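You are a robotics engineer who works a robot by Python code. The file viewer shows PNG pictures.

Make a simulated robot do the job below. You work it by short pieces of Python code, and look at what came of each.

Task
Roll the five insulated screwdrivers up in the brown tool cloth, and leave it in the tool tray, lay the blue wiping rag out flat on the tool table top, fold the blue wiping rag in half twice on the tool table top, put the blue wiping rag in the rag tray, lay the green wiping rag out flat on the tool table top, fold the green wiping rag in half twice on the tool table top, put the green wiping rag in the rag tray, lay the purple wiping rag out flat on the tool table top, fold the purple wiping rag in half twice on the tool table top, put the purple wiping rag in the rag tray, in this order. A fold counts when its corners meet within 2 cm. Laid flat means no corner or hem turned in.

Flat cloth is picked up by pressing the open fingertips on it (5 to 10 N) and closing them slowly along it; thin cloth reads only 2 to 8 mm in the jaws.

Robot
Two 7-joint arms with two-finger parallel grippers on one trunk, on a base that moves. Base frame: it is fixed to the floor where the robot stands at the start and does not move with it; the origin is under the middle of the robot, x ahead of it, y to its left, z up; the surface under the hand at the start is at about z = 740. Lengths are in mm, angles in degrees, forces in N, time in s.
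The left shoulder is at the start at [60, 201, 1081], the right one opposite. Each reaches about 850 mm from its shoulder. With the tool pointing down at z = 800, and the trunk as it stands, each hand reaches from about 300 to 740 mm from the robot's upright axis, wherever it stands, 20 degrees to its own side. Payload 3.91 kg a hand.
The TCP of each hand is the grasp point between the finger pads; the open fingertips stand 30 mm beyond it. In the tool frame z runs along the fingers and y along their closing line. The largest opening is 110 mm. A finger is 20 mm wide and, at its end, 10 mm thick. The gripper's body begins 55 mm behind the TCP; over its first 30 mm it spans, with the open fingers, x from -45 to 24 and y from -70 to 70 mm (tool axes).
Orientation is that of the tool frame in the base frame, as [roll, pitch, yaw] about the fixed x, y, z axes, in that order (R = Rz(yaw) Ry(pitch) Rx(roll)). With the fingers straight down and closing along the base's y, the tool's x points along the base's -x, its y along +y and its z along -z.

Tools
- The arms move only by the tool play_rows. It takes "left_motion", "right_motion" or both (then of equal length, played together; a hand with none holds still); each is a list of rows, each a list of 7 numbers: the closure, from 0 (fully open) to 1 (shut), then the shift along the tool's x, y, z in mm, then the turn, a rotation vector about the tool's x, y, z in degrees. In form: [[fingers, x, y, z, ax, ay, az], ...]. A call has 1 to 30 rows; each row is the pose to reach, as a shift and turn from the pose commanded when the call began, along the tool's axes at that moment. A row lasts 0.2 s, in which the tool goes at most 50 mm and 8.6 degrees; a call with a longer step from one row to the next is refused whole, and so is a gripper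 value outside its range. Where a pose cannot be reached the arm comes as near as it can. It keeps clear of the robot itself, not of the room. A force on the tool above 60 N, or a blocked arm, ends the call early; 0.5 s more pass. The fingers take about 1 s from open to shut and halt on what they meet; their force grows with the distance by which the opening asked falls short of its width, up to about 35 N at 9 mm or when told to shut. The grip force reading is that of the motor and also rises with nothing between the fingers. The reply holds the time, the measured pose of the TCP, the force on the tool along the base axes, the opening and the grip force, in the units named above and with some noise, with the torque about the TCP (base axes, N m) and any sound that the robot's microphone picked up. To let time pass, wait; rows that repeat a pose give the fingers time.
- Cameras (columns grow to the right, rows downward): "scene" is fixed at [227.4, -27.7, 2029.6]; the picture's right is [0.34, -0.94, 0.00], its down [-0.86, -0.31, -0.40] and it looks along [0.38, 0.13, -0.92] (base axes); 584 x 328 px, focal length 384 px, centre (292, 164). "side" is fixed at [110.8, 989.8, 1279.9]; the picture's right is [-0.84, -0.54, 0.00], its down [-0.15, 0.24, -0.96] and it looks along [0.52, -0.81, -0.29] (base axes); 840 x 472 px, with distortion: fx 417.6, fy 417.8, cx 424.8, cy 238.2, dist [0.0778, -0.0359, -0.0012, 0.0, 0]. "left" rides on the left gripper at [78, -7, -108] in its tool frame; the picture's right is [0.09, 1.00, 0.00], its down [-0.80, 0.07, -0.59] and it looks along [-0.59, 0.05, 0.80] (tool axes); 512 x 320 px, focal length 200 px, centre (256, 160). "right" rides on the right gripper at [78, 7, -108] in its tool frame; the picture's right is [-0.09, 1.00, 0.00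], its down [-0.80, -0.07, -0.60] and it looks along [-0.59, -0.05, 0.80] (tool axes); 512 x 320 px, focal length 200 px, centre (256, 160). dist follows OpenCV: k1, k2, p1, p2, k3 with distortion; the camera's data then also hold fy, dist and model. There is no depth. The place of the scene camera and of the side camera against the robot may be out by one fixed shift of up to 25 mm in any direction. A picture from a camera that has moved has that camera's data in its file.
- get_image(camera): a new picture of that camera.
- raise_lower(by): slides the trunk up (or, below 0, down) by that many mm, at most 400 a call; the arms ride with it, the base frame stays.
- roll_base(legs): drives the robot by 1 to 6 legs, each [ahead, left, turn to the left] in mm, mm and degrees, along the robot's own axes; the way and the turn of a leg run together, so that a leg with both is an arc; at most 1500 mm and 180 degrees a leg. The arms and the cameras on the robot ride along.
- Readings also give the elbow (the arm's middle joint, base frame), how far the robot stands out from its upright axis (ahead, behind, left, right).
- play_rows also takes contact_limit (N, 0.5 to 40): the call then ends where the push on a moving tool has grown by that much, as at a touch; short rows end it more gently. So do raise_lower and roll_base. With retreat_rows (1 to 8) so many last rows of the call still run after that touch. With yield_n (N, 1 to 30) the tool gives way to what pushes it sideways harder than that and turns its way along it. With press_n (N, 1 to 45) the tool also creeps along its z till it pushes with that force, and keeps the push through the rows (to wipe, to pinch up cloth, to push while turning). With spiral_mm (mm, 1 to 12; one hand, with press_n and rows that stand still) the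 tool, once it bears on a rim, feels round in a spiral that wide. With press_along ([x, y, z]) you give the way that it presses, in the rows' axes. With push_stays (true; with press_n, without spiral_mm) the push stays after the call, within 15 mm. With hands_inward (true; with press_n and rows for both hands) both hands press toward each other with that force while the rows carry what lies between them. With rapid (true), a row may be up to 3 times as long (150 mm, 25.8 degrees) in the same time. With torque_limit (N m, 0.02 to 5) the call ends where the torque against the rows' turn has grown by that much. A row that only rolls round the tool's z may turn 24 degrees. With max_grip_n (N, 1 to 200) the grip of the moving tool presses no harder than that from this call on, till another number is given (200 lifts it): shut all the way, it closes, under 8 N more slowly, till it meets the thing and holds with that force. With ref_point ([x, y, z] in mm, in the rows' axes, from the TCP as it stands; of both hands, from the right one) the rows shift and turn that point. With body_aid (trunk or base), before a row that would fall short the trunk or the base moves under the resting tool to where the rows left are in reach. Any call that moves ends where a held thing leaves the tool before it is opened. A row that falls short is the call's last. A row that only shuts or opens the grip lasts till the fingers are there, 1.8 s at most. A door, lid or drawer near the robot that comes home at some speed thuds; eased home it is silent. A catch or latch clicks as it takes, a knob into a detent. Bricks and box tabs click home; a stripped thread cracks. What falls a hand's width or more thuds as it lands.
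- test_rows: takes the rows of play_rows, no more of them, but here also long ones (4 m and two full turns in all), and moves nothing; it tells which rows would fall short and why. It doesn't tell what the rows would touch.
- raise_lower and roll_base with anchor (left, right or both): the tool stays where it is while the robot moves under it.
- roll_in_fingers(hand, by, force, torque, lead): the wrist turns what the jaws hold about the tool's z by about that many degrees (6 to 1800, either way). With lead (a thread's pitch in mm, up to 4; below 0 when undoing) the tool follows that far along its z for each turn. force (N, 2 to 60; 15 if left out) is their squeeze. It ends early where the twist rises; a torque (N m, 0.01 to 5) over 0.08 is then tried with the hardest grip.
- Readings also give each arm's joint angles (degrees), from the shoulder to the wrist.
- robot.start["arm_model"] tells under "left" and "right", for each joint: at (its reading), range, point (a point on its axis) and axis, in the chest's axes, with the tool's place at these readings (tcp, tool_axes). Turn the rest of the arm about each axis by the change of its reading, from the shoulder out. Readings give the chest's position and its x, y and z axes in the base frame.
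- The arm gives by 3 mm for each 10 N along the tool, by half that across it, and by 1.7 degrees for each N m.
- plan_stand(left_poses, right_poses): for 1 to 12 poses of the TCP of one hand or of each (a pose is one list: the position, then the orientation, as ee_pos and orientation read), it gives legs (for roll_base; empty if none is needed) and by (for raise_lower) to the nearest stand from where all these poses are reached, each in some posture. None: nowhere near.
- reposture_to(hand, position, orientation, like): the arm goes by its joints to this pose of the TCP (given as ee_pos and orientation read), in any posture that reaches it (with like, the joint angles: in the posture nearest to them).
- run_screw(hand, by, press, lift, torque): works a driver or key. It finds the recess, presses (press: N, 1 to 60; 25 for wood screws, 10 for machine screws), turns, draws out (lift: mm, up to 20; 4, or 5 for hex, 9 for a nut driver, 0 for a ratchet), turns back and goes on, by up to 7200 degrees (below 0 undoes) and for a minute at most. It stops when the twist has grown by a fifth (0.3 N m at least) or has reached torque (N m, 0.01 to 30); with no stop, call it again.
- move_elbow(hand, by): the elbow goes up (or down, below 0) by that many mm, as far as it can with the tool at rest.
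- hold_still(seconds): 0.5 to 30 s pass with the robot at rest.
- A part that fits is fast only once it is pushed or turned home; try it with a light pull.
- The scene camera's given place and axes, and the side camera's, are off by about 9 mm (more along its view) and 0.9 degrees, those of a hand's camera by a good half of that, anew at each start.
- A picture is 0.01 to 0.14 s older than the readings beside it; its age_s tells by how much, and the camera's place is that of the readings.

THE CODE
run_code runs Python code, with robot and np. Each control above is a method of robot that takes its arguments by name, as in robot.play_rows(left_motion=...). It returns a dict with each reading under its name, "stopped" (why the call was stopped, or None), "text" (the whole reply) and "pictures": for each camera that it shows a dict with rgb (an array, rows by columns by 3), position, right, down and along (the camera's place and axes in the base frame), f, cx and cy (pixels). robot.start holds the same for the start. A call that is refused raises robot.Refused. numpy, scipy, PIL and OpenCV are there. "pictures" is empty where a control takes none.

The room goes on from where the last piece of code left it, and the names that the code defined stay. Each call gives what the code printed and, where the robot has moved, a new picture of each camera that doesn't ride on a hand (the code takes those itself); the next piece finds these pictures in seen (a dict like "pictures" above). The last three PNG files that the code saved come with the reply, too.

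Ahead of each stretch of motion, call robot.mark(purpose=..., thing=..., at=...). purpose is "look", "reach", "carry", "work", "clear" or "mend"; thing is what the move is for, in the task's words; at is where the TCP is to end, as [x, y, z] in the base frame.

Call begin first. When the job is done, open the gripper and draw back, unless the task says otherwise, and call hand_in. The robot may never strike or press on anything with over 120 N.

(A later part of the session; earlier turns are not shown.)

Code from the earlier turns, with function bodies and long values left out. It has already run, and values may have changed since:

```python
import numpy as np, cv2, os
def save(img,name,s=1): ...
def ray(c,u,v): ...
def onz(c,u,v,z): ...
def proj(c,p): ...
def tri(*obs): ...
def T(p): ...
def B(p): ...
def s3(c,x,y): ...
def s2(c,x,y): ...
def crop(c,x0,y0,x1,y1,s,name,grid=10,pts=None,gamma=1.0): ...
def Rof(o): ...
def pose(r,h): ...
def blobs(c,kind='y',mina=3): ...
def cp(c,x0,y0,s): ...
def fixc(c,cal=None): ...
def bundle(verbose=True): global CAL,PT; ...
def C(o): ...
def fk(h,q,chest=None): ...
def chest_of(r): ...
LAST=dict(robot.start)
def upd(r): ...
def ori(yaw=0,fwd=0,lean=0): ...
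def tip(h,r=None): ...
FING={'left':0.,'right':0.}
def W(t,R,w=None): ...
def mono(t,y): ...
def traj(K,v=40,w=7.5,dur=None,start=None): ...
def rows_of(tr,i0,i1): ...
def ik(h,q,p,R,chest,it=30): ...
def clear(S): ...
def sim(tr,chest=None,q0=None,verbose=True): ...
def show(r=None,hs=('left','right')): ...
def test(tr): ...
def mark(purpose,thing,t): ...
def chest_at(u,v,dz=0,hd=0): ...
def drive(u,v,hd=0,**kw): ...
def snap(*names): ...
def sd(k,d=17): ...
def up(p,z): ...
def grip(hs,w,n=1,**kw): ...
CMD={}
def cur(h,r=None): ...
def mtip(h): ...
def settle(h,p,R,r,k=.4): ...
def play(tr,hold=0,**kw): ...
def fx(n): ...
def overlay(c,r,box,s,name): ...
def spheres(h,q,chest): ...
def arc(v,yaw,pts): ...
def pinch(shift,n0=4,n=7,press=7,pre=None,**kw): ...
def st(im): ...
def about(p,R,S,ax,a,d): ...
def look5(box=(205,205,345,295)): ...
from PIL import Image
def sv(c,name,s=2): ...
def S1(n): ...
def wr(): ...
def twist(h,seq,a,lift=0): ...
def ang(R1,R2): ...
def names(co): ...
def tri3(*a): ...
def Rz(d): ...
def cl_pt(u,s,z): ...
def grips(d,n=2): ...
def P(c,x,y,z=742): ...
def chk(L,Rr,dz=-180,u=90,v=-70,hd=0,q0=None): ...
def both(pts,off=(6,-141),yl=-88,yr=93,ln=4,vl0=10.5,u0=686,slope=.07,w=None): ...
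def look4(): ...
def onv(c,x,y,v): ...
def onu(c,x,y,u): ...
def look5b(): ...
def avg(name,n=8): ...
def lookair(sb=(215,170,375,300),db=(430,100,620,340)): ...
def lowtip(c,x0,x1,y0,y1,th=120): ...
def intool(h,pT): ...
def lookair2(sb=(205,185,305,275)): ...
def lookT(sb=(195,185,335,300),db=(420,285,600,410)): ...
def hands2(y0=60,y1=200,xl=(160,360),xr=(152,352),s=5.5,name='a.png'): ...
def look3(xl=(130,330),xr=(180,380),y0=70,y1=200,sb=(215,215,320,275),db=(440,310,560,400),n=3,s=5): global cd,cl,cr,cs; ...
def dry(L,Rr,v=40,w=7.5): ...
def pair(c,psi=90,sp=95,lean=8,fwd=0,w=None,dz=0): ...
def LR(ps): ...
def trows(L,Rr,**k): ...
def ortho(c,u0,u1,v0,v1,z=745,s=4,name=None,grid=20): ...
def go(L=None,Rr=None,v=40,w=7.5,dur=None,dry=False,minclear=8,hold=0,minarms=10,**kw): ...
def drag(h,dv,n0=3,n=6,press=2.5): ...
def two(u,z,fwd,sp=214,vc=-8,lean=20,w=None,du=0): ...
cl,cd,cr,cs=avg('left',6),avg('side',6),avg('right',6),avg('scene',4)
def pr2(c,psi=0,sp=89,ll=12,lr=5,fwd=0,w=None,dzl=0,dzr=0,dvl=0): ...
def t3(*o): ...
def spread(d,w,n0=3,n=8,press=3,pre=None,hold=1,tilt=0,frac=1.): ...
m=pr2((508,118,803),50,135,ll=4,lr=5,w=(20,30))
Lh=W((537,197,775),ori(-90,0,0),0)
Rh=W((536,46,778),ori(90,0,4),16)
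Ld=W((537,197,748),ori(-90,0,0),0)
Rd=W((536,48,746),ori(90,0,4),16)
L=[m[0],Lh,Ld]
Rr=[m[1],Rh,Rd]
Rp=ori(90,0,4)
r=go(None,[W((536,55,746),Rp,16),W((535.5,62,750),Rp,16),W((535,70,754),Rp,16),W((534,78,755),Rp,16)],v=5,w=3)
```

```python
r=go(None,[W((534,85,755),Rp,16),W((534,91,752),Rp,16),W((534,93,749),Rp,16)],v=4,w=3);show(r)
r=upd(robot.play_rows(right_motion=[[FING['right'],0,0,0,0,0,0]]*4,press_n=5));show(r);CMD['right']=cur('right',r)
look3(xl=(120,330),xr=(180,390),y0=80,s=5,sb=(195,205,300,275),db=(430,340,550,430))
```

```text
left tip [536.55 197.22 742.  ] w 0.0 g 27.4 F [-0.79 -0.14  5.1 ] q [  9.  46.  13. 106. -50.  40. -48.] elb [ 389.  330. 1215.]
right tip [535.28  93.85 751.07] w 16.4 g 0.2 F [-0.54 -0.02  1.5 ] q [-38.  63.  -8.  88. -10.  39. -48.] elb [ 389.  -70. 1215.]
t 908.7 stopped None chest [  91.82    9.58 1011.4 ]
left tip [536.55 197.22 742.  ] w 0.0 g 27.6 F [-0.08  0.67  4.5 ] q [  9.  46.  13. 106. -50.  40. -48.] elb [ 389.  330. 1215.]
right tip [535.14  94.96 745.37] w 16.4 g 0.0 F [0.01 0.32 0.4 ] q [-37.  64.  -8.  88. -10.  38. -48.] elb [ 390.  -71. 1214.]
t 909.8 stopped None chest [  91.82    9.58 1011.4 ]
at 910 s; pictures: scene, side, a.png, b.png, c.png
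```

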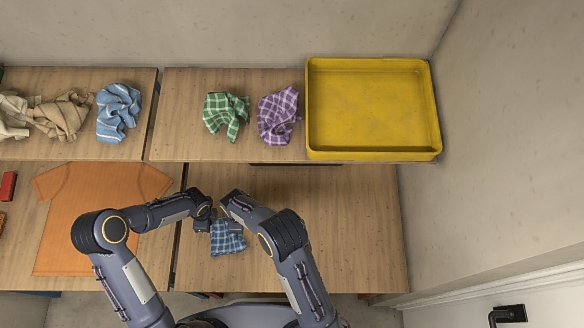

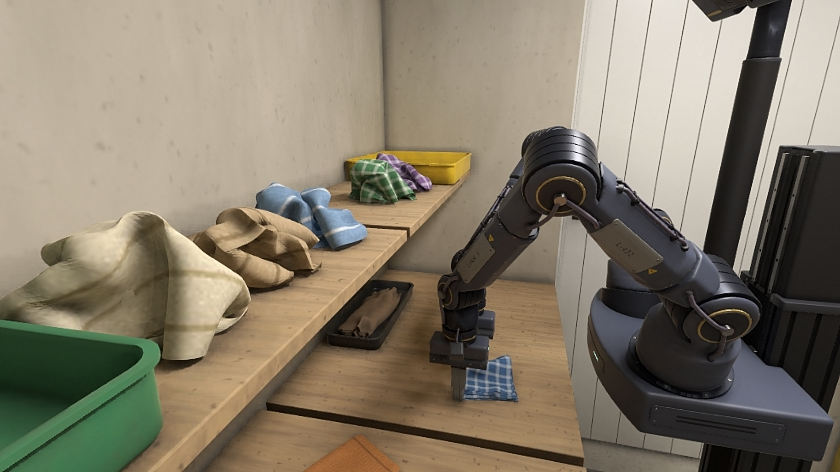

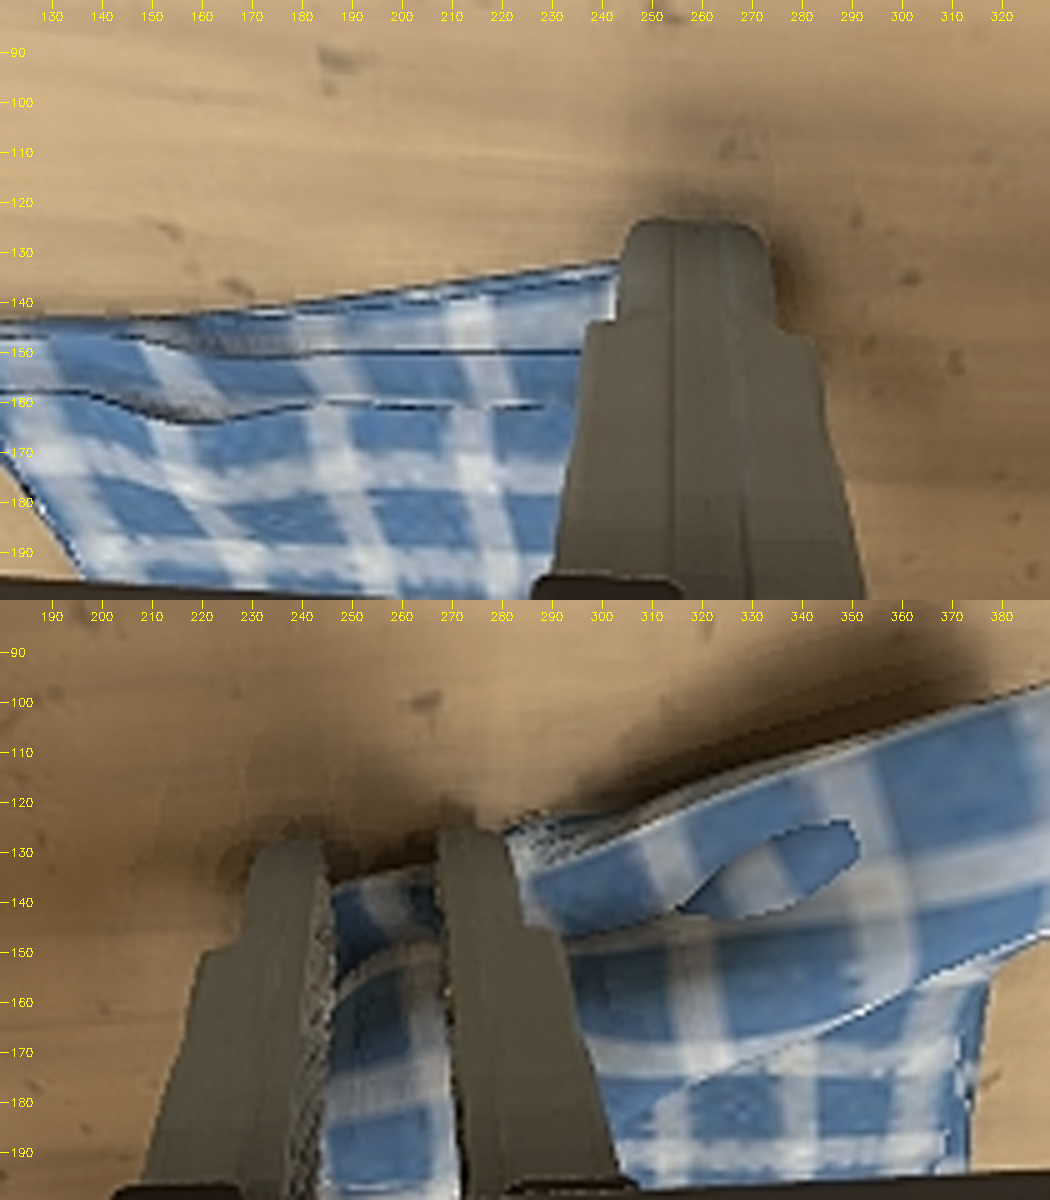

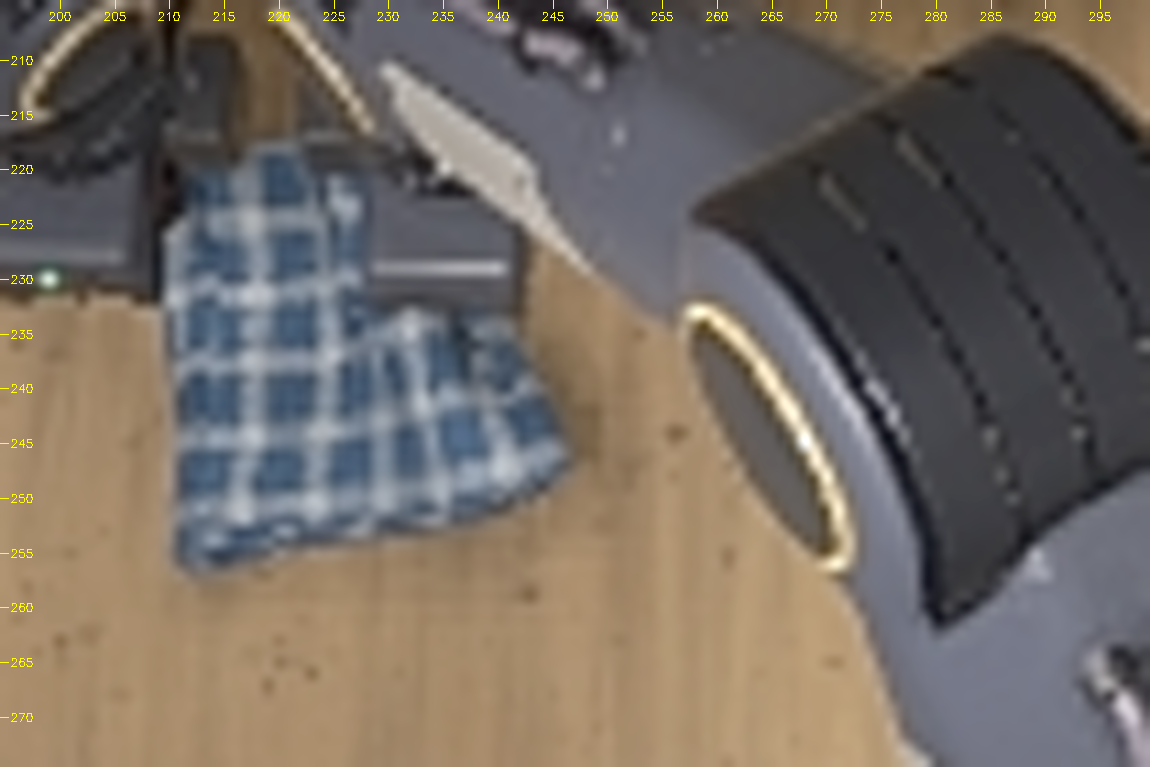

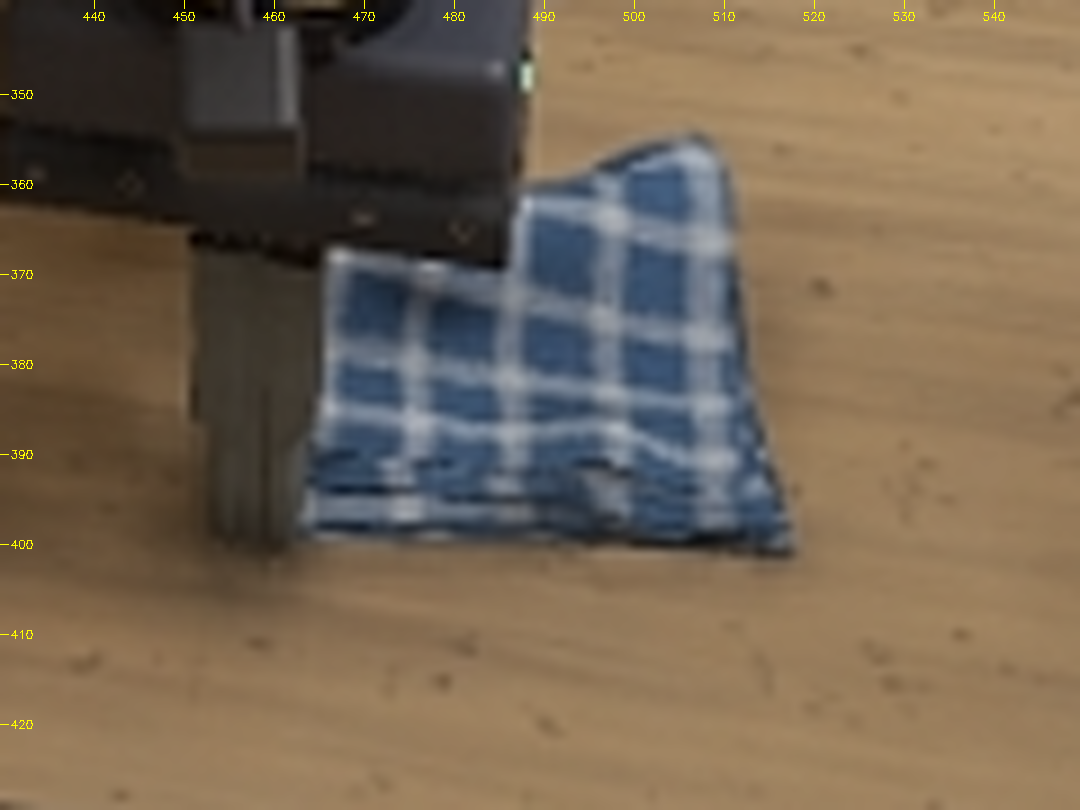

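```python
print(P(cr,256,135,745))
r=upd(robot.play_rows(right_motion=[[FING['right'],0,0,0,0,0,0]]*3,press_n=5,push_stays=True));show(r);CMD['right']=cur('right',r)
L=[W((537,196,764),ori(-90,0,-4),0),W((534,180,772),ori(-90,0,-12),0),W((532,167,764),ori(-90,0,-18),0)]
dry(L,None,v=12,w=5)
r=go(L,None,v=12,w=5);show(r)
look3(xl=(120,330),xr=(180,390),y0=80,s=5,sb=(195,205,300,275),db=(430,340,550,430))
```

```text
[534.2  90.3 745. ]
left tip [536.46 197.25 742.  ] w 0.0 g 27.4 F [ 0.39 -0.99  5.1 ] q [  9.  46.  13. 106. -50.  40. -48.] elb [ 389.  330. 1215.]
right tip [534.31  94.85 743.57] w 16.4 g 0.0 F [ 1.02 -1.    3.9 ] q [-37.  64.  -8.  88. -10.  38. -47.] elb [ 393.  -67. 1214.]
t 910.9 stopped None chest [  91.69    9.52 1011.5 ]
 sim left rows 6 clear (72, 'fore-shelf', 3) ikerr 0.1 q [ 26.  45.  27. 108. -36.  37. -65.] elbow [ 363.  390. 1202.]
 arms (22, 'wrist/wrist', 0)
left tip [532.69 166.37 763.1 ] w 0.0 g 27.2 F [ 0.47 -0.17  1.2 ] q [ 25.  45.  27. 108. -36.  36. -66.] elb [ 364.  389. 1200.]
right tip [534.5   95.15 743.37] w 16.4 g 0.1 F [-0.62 -1.16  4.2 ] q [-37.  64.  -8.  88. -10.  38. -48.] elb [ 393.  -67. 1214.]
t 912.7 stopped None chest [  91.73    9.62 1011.4 ]
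at 913 s; pictures: scene, side, a.png, b.png, c.png
```

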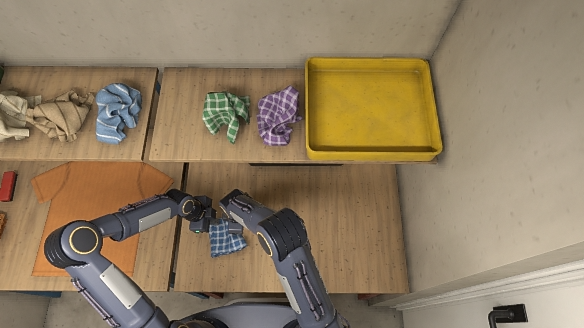

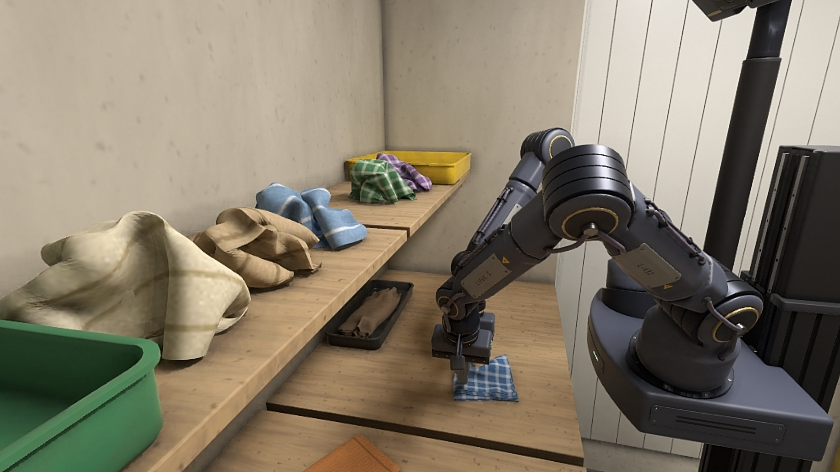

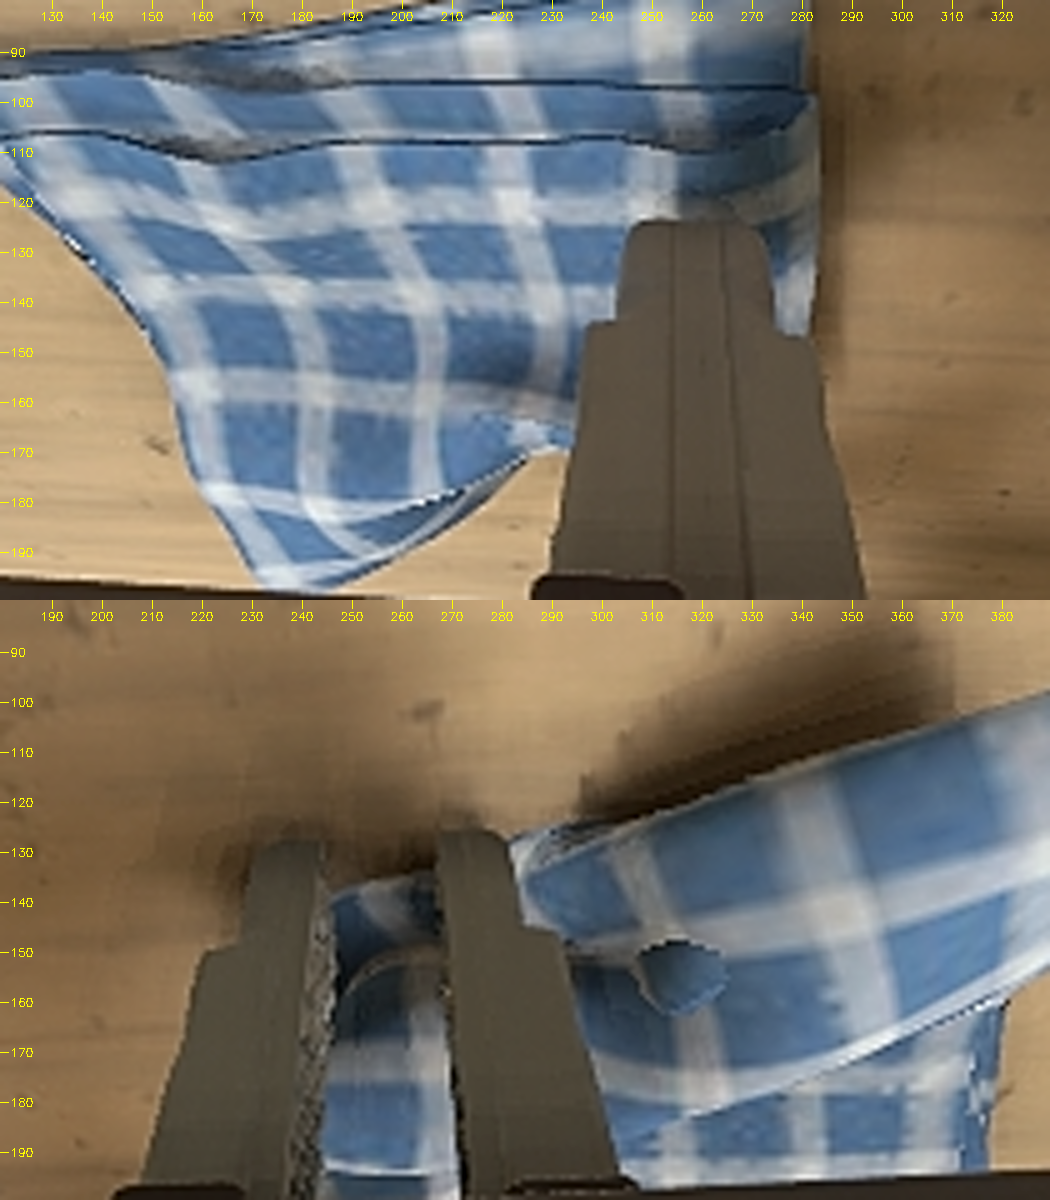

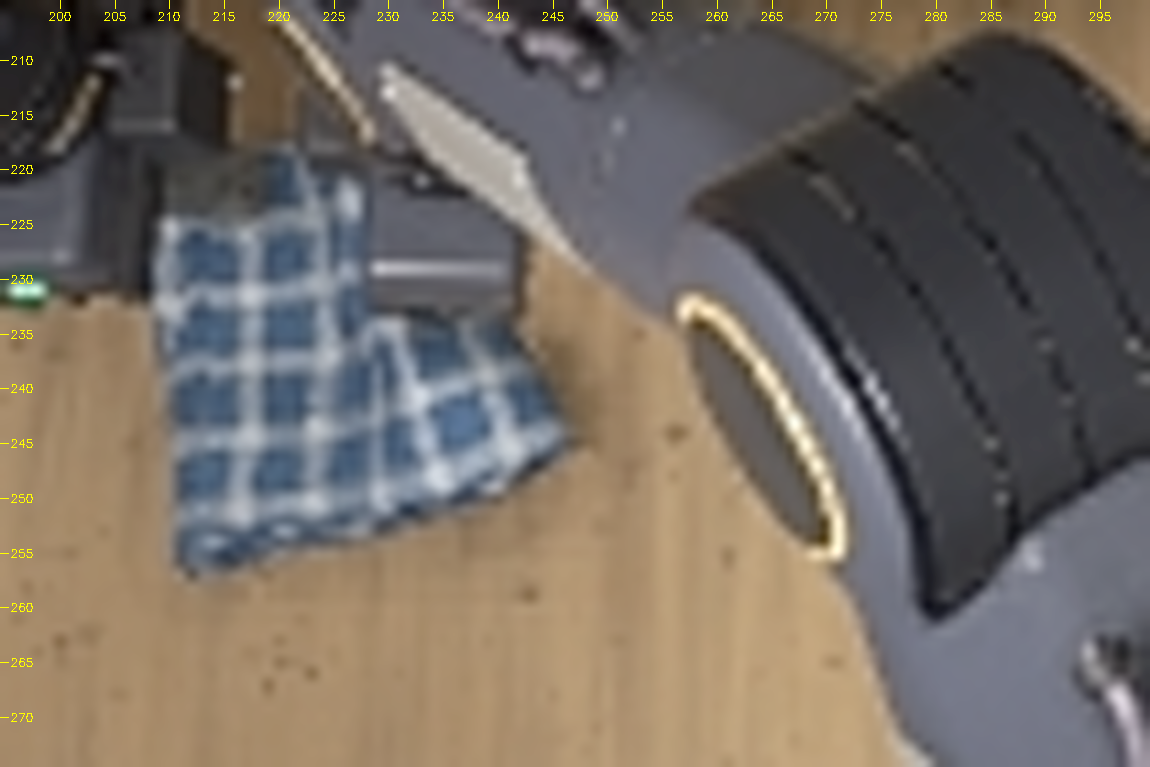

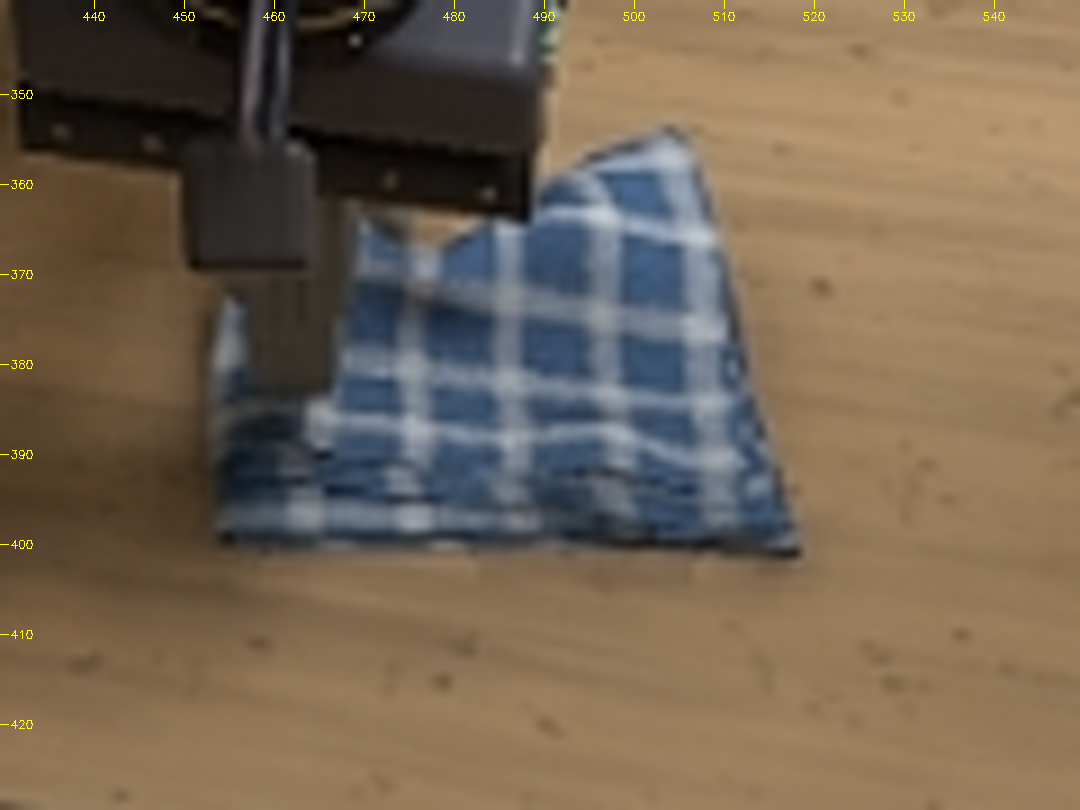

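```python
Rq=ori(-90,0,-18)
r=go([W((532,169,753),Rq,0),W((529,181,750.5),Rq,0),W((525,196,750),Rq,0)],None,v=5,w=5);show(r)
look3(xl=(120,330),xr=(180,390),y0=80,s=5,sb=(195,205,300,275),db=(430,340,550,430))
```

```text
left tip [527.05 196.19 749.4 ] w 0.0 g 26.7 F [ 0.46 -0.8   0.  ] q [ 30.  45.  27. 108. -37.  36. -70.] elb [ 357.  408. 1192.]
right tip [534.5   95.15 743.37] w 16.4 g 0.0 F [ 0.89 -1.38  3.8 ] q [-37.  64.  -8.  88. -10.  38. -48.] elb [ 393.  -67. 1214.]
t 914.7 stopped None chest [  91.76    9.71 1011.4 ]
at 915 s; pictures: scene, side, a.png, b.png, c.png
```

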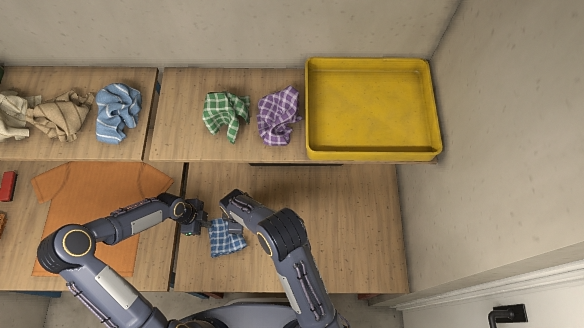

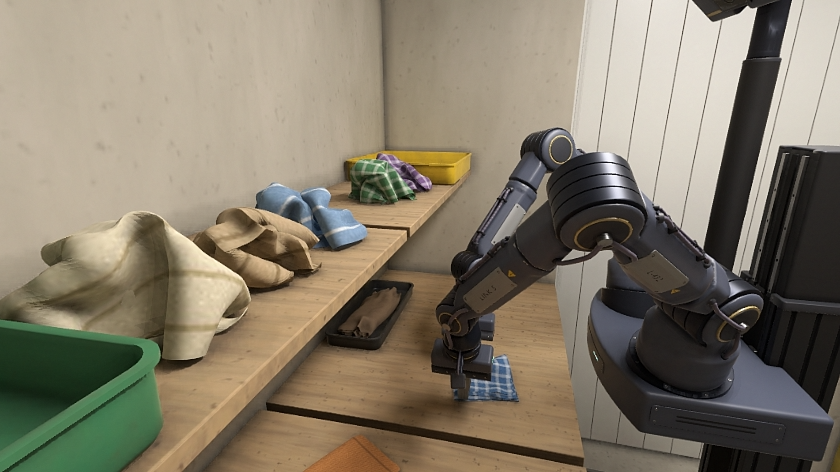

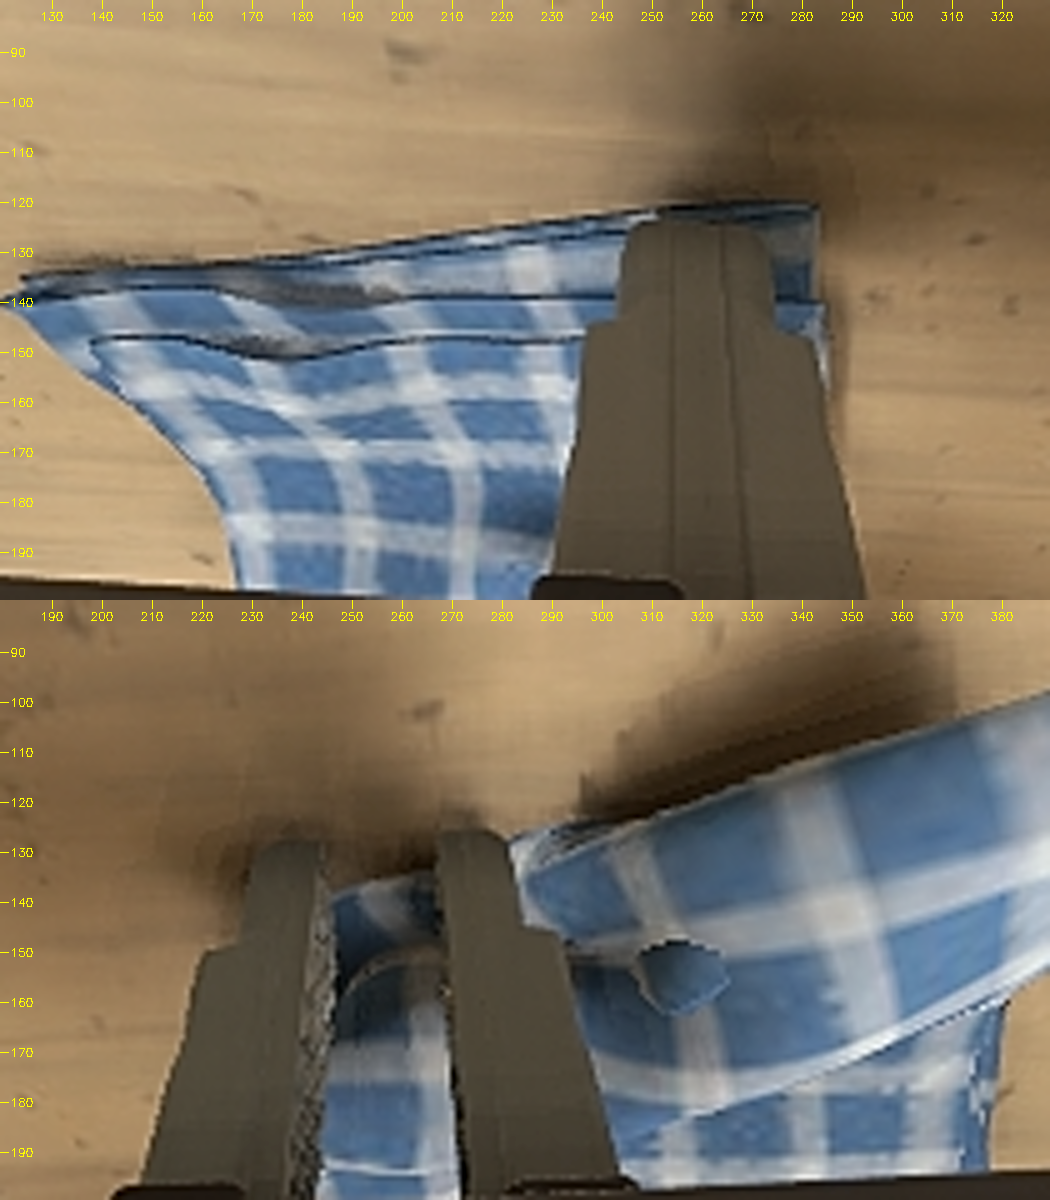

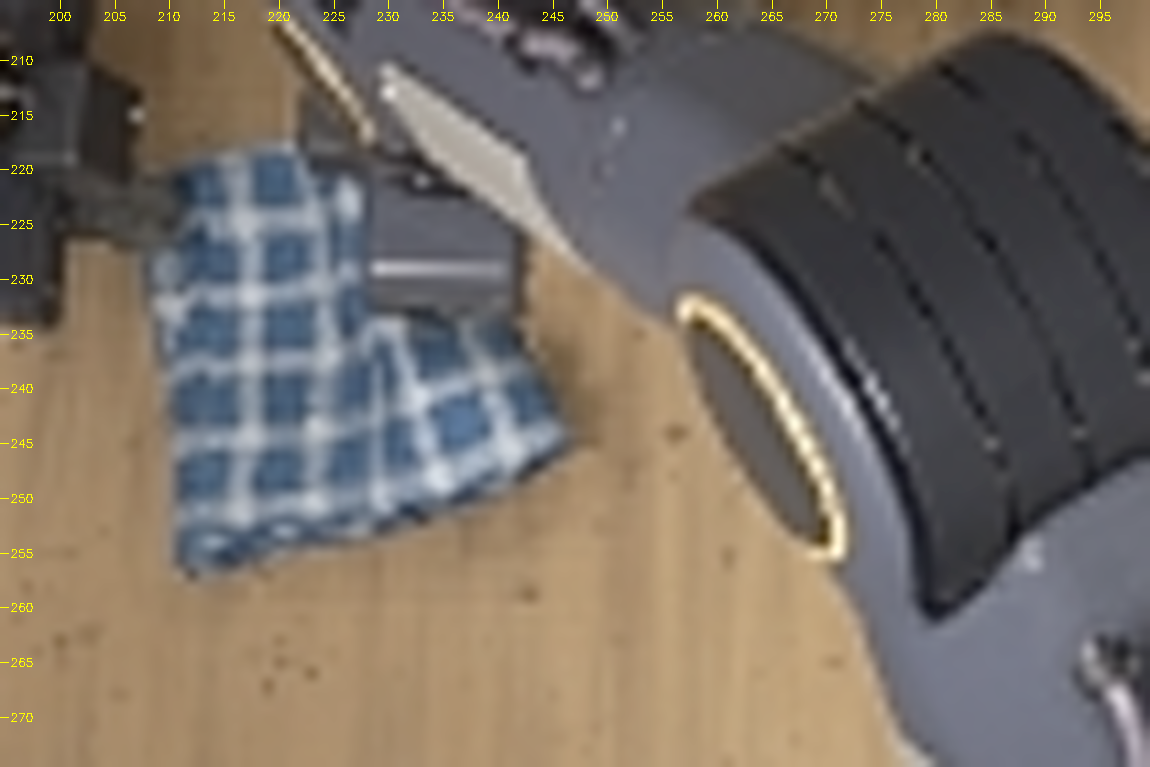

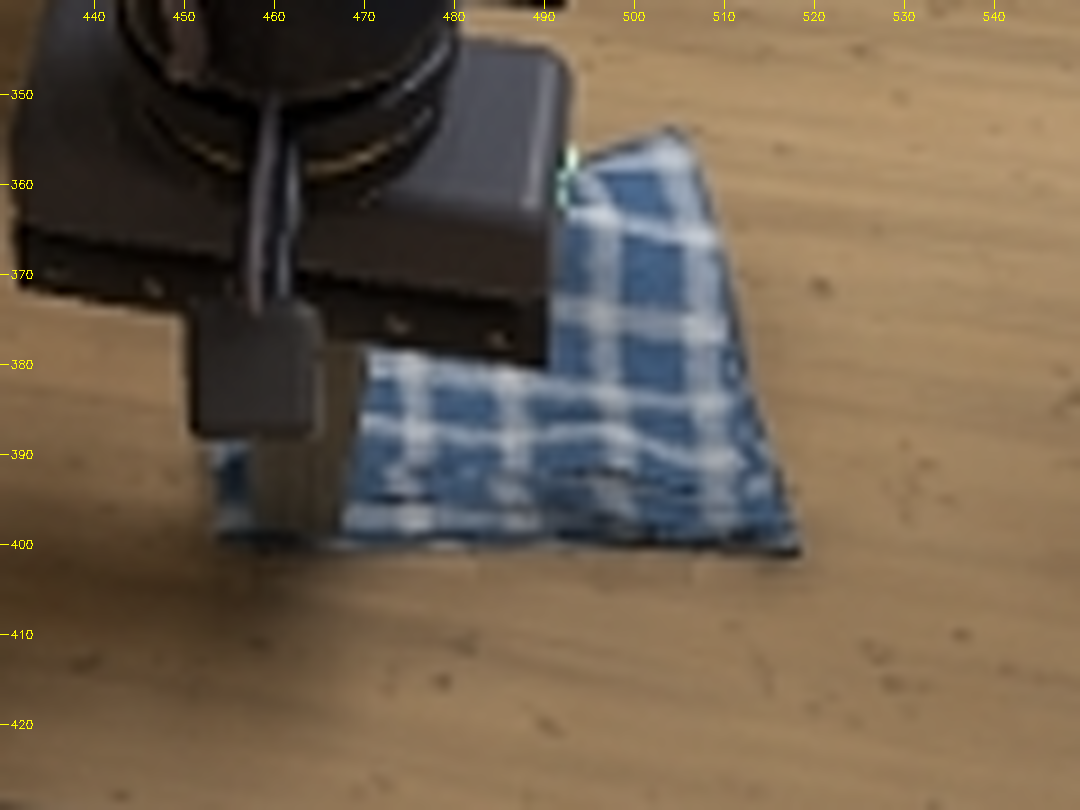

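```python
print(P(cl,284,140,750),P(cl,283,120,742))
r=go([W((528,192,764),Rq,0),W((531,168,764),Rq,0),W((532,165,751),Rq,0)],None,v=12,w=5)
r=drag('left',(-5,22,0),n0=5,n=6,press=3);show(r)
look3(xl=(120,330),xr=(180,390),y0=80,s=5,sb=(195,205,300,275),db=(430,340,550,430))
```

```text
[547.7 194.2 750. ] [545.1 206.5 742. ]
left tip [526.77 181.93 746.73] w 0.0 g 26.7 F [ 0.28 -3.39  8.3 ] q [ 28.  46.  26. 108. -37.  34. -68.] elb [ 364.  401. 1194.]
right tip [535.15  95.1  743.18] w 16.4 g 0.0 F [-0.11  0.89  5.5 ] q [-37.  64.  -8.  88. -10.  38. -48.] elb [ 394.  -66. 1214.]
t 918.9 stopped None chest [  91.53    9.37 1011.5 ]
at 919 s; pictures: scene, side, a.png, b.png, c.png
```

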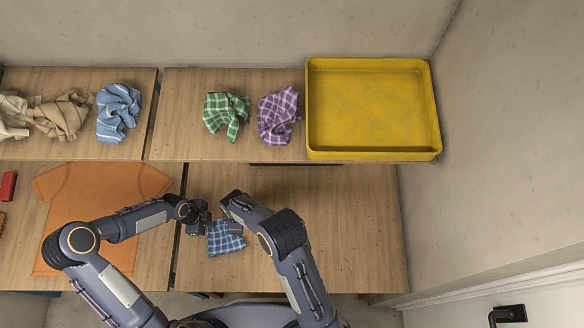

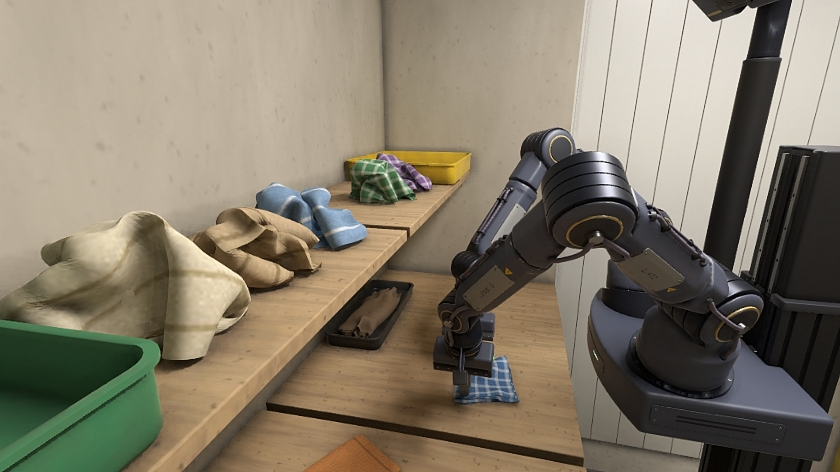

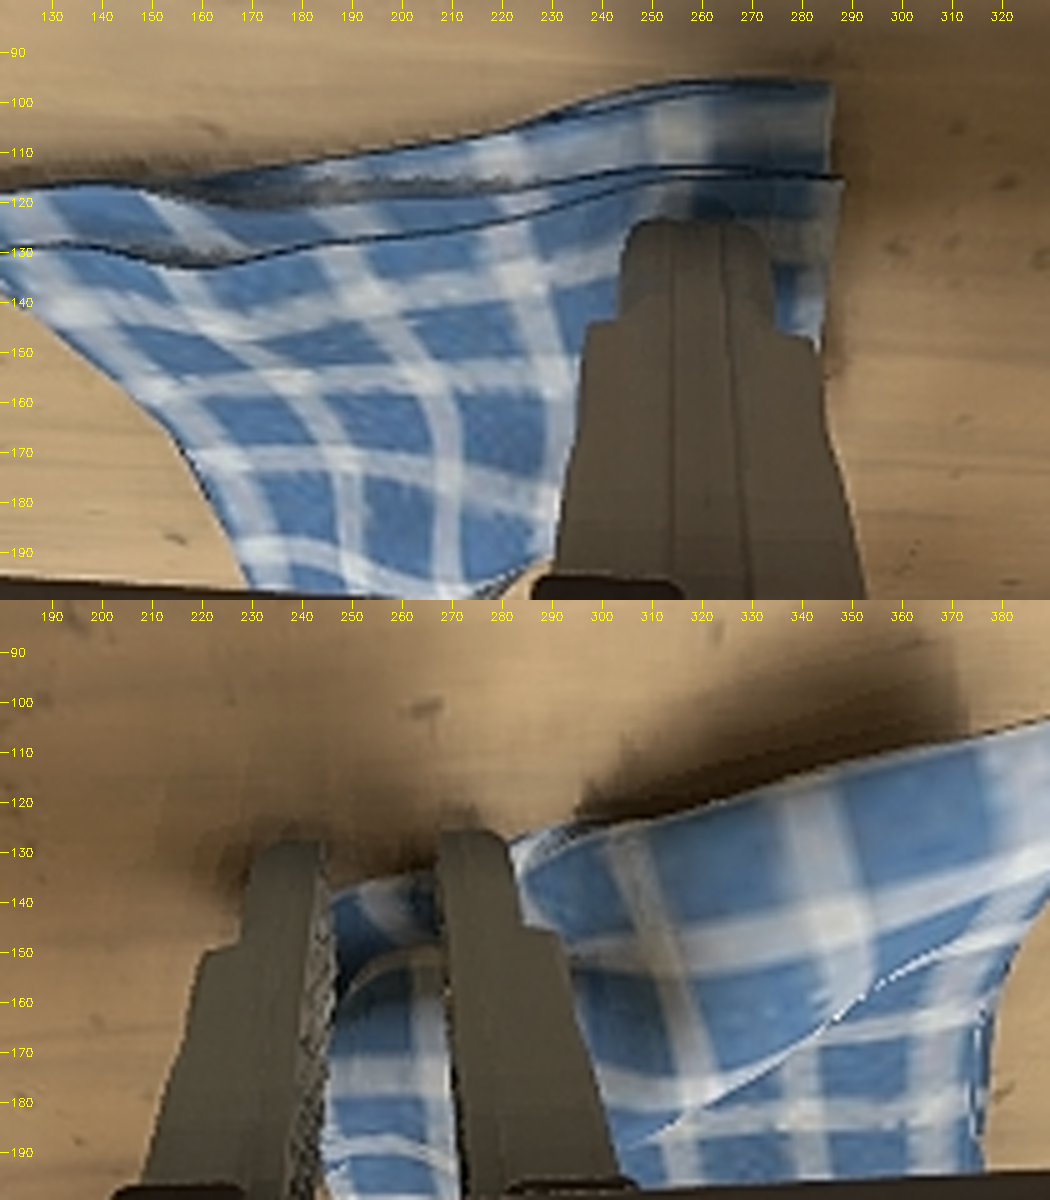

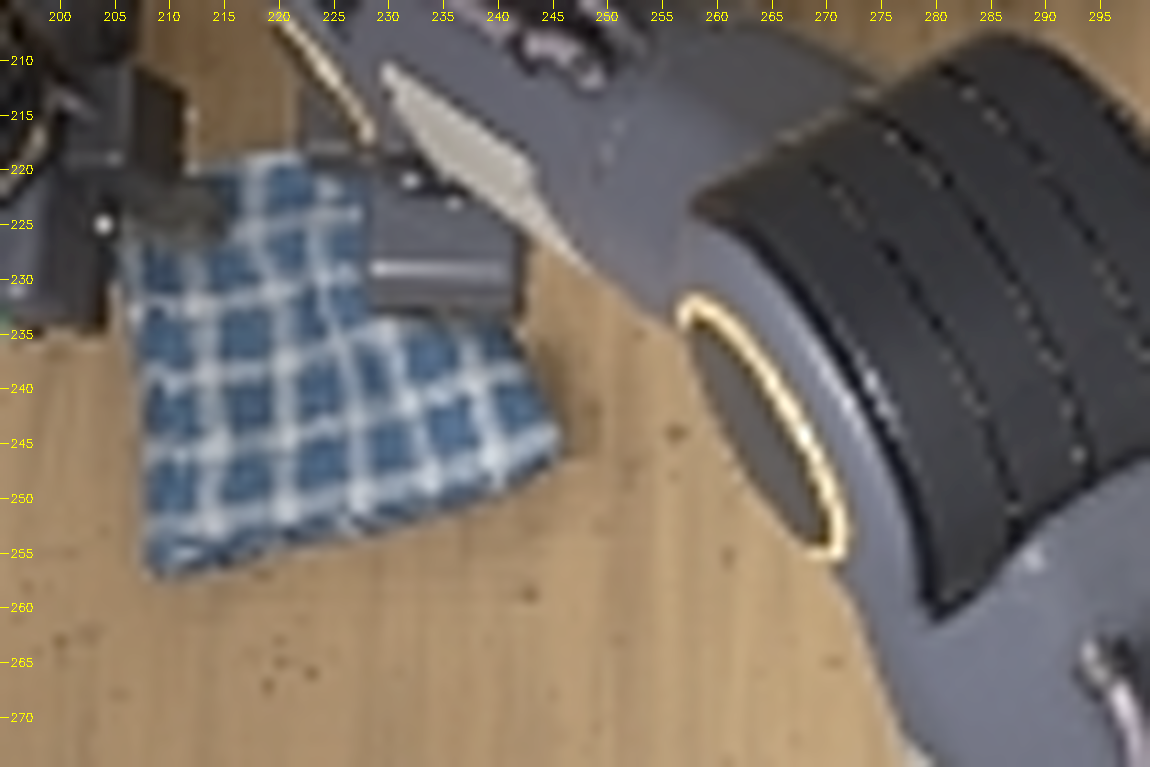

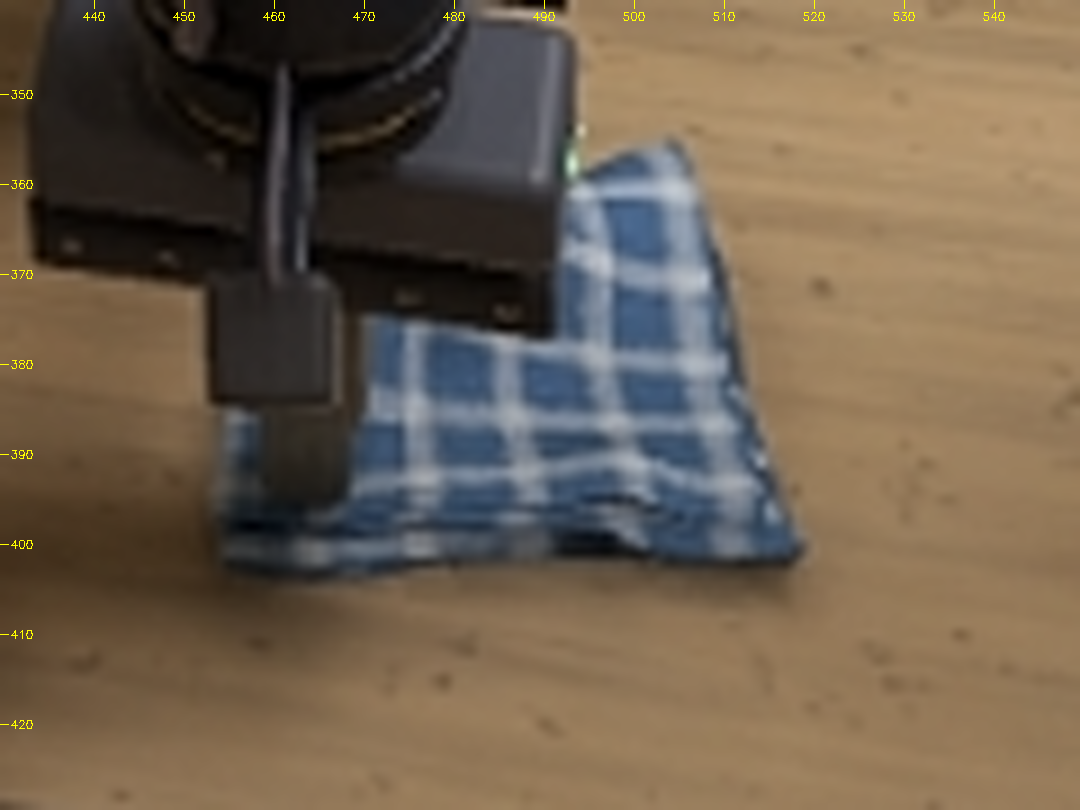

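```python
print(P(cl,288,115.5,749),P(cl,286,96,743))
mark('clear','blue wiping rag',(500,120,840))
CMD['right']=cur('right',LAST);CMD['left']=cur('left',LAST)
tl=tip('left');tr_=tip('right')
L=[(CMD['left'][0],CMD['left'][1],None),W(tl+[0,2,22],Rq,0),W((490,215,810),ori(-90,0,-14),50)]
Rr=[W(tr_+[0,0,22],Rp,16),W((520,80,785),Rp,40),W((490,60,810),ori(90,0,8),70)]
r=go(L,Rr,v=18,w=5);show(r)
look3(xl=(130,380),xr=(130,380),y0=60,s=4.5,sb=(195,205,300,275),db=(430,340,550,430))
a=ortho(cl,400,590,40,230,z=746,s=3.8);b=ortho(cr,400,590,40,230,z=746,s=3.8)
Image.fromarray(np.hstack([a,b])).save('b.png')
```

```text
[545.3 205.2 749. ] [542.3 215.3 743. ]
left tip [490.38 216.64 806.75] w 49.4 g 0.0 F [-0.14  1.11 -0.8 ] q [ 31.  32.  29. 116. -34.  41. -70.] elb [ 300.  397. 1250.]
right tip [489.43  57.51 808.18] w 69.4 g 0.0 F [-0.01 -0.32  0.3 ] q [-37.  48.  -6. 104. -10.  35. -49.] elb [ 357. -127. 1276.]
t 921.0 stopped None chest [  91.73    9.62 1011.4 ]
at 921 s; pictures: scene, side, a.png, c.png, b.png
```

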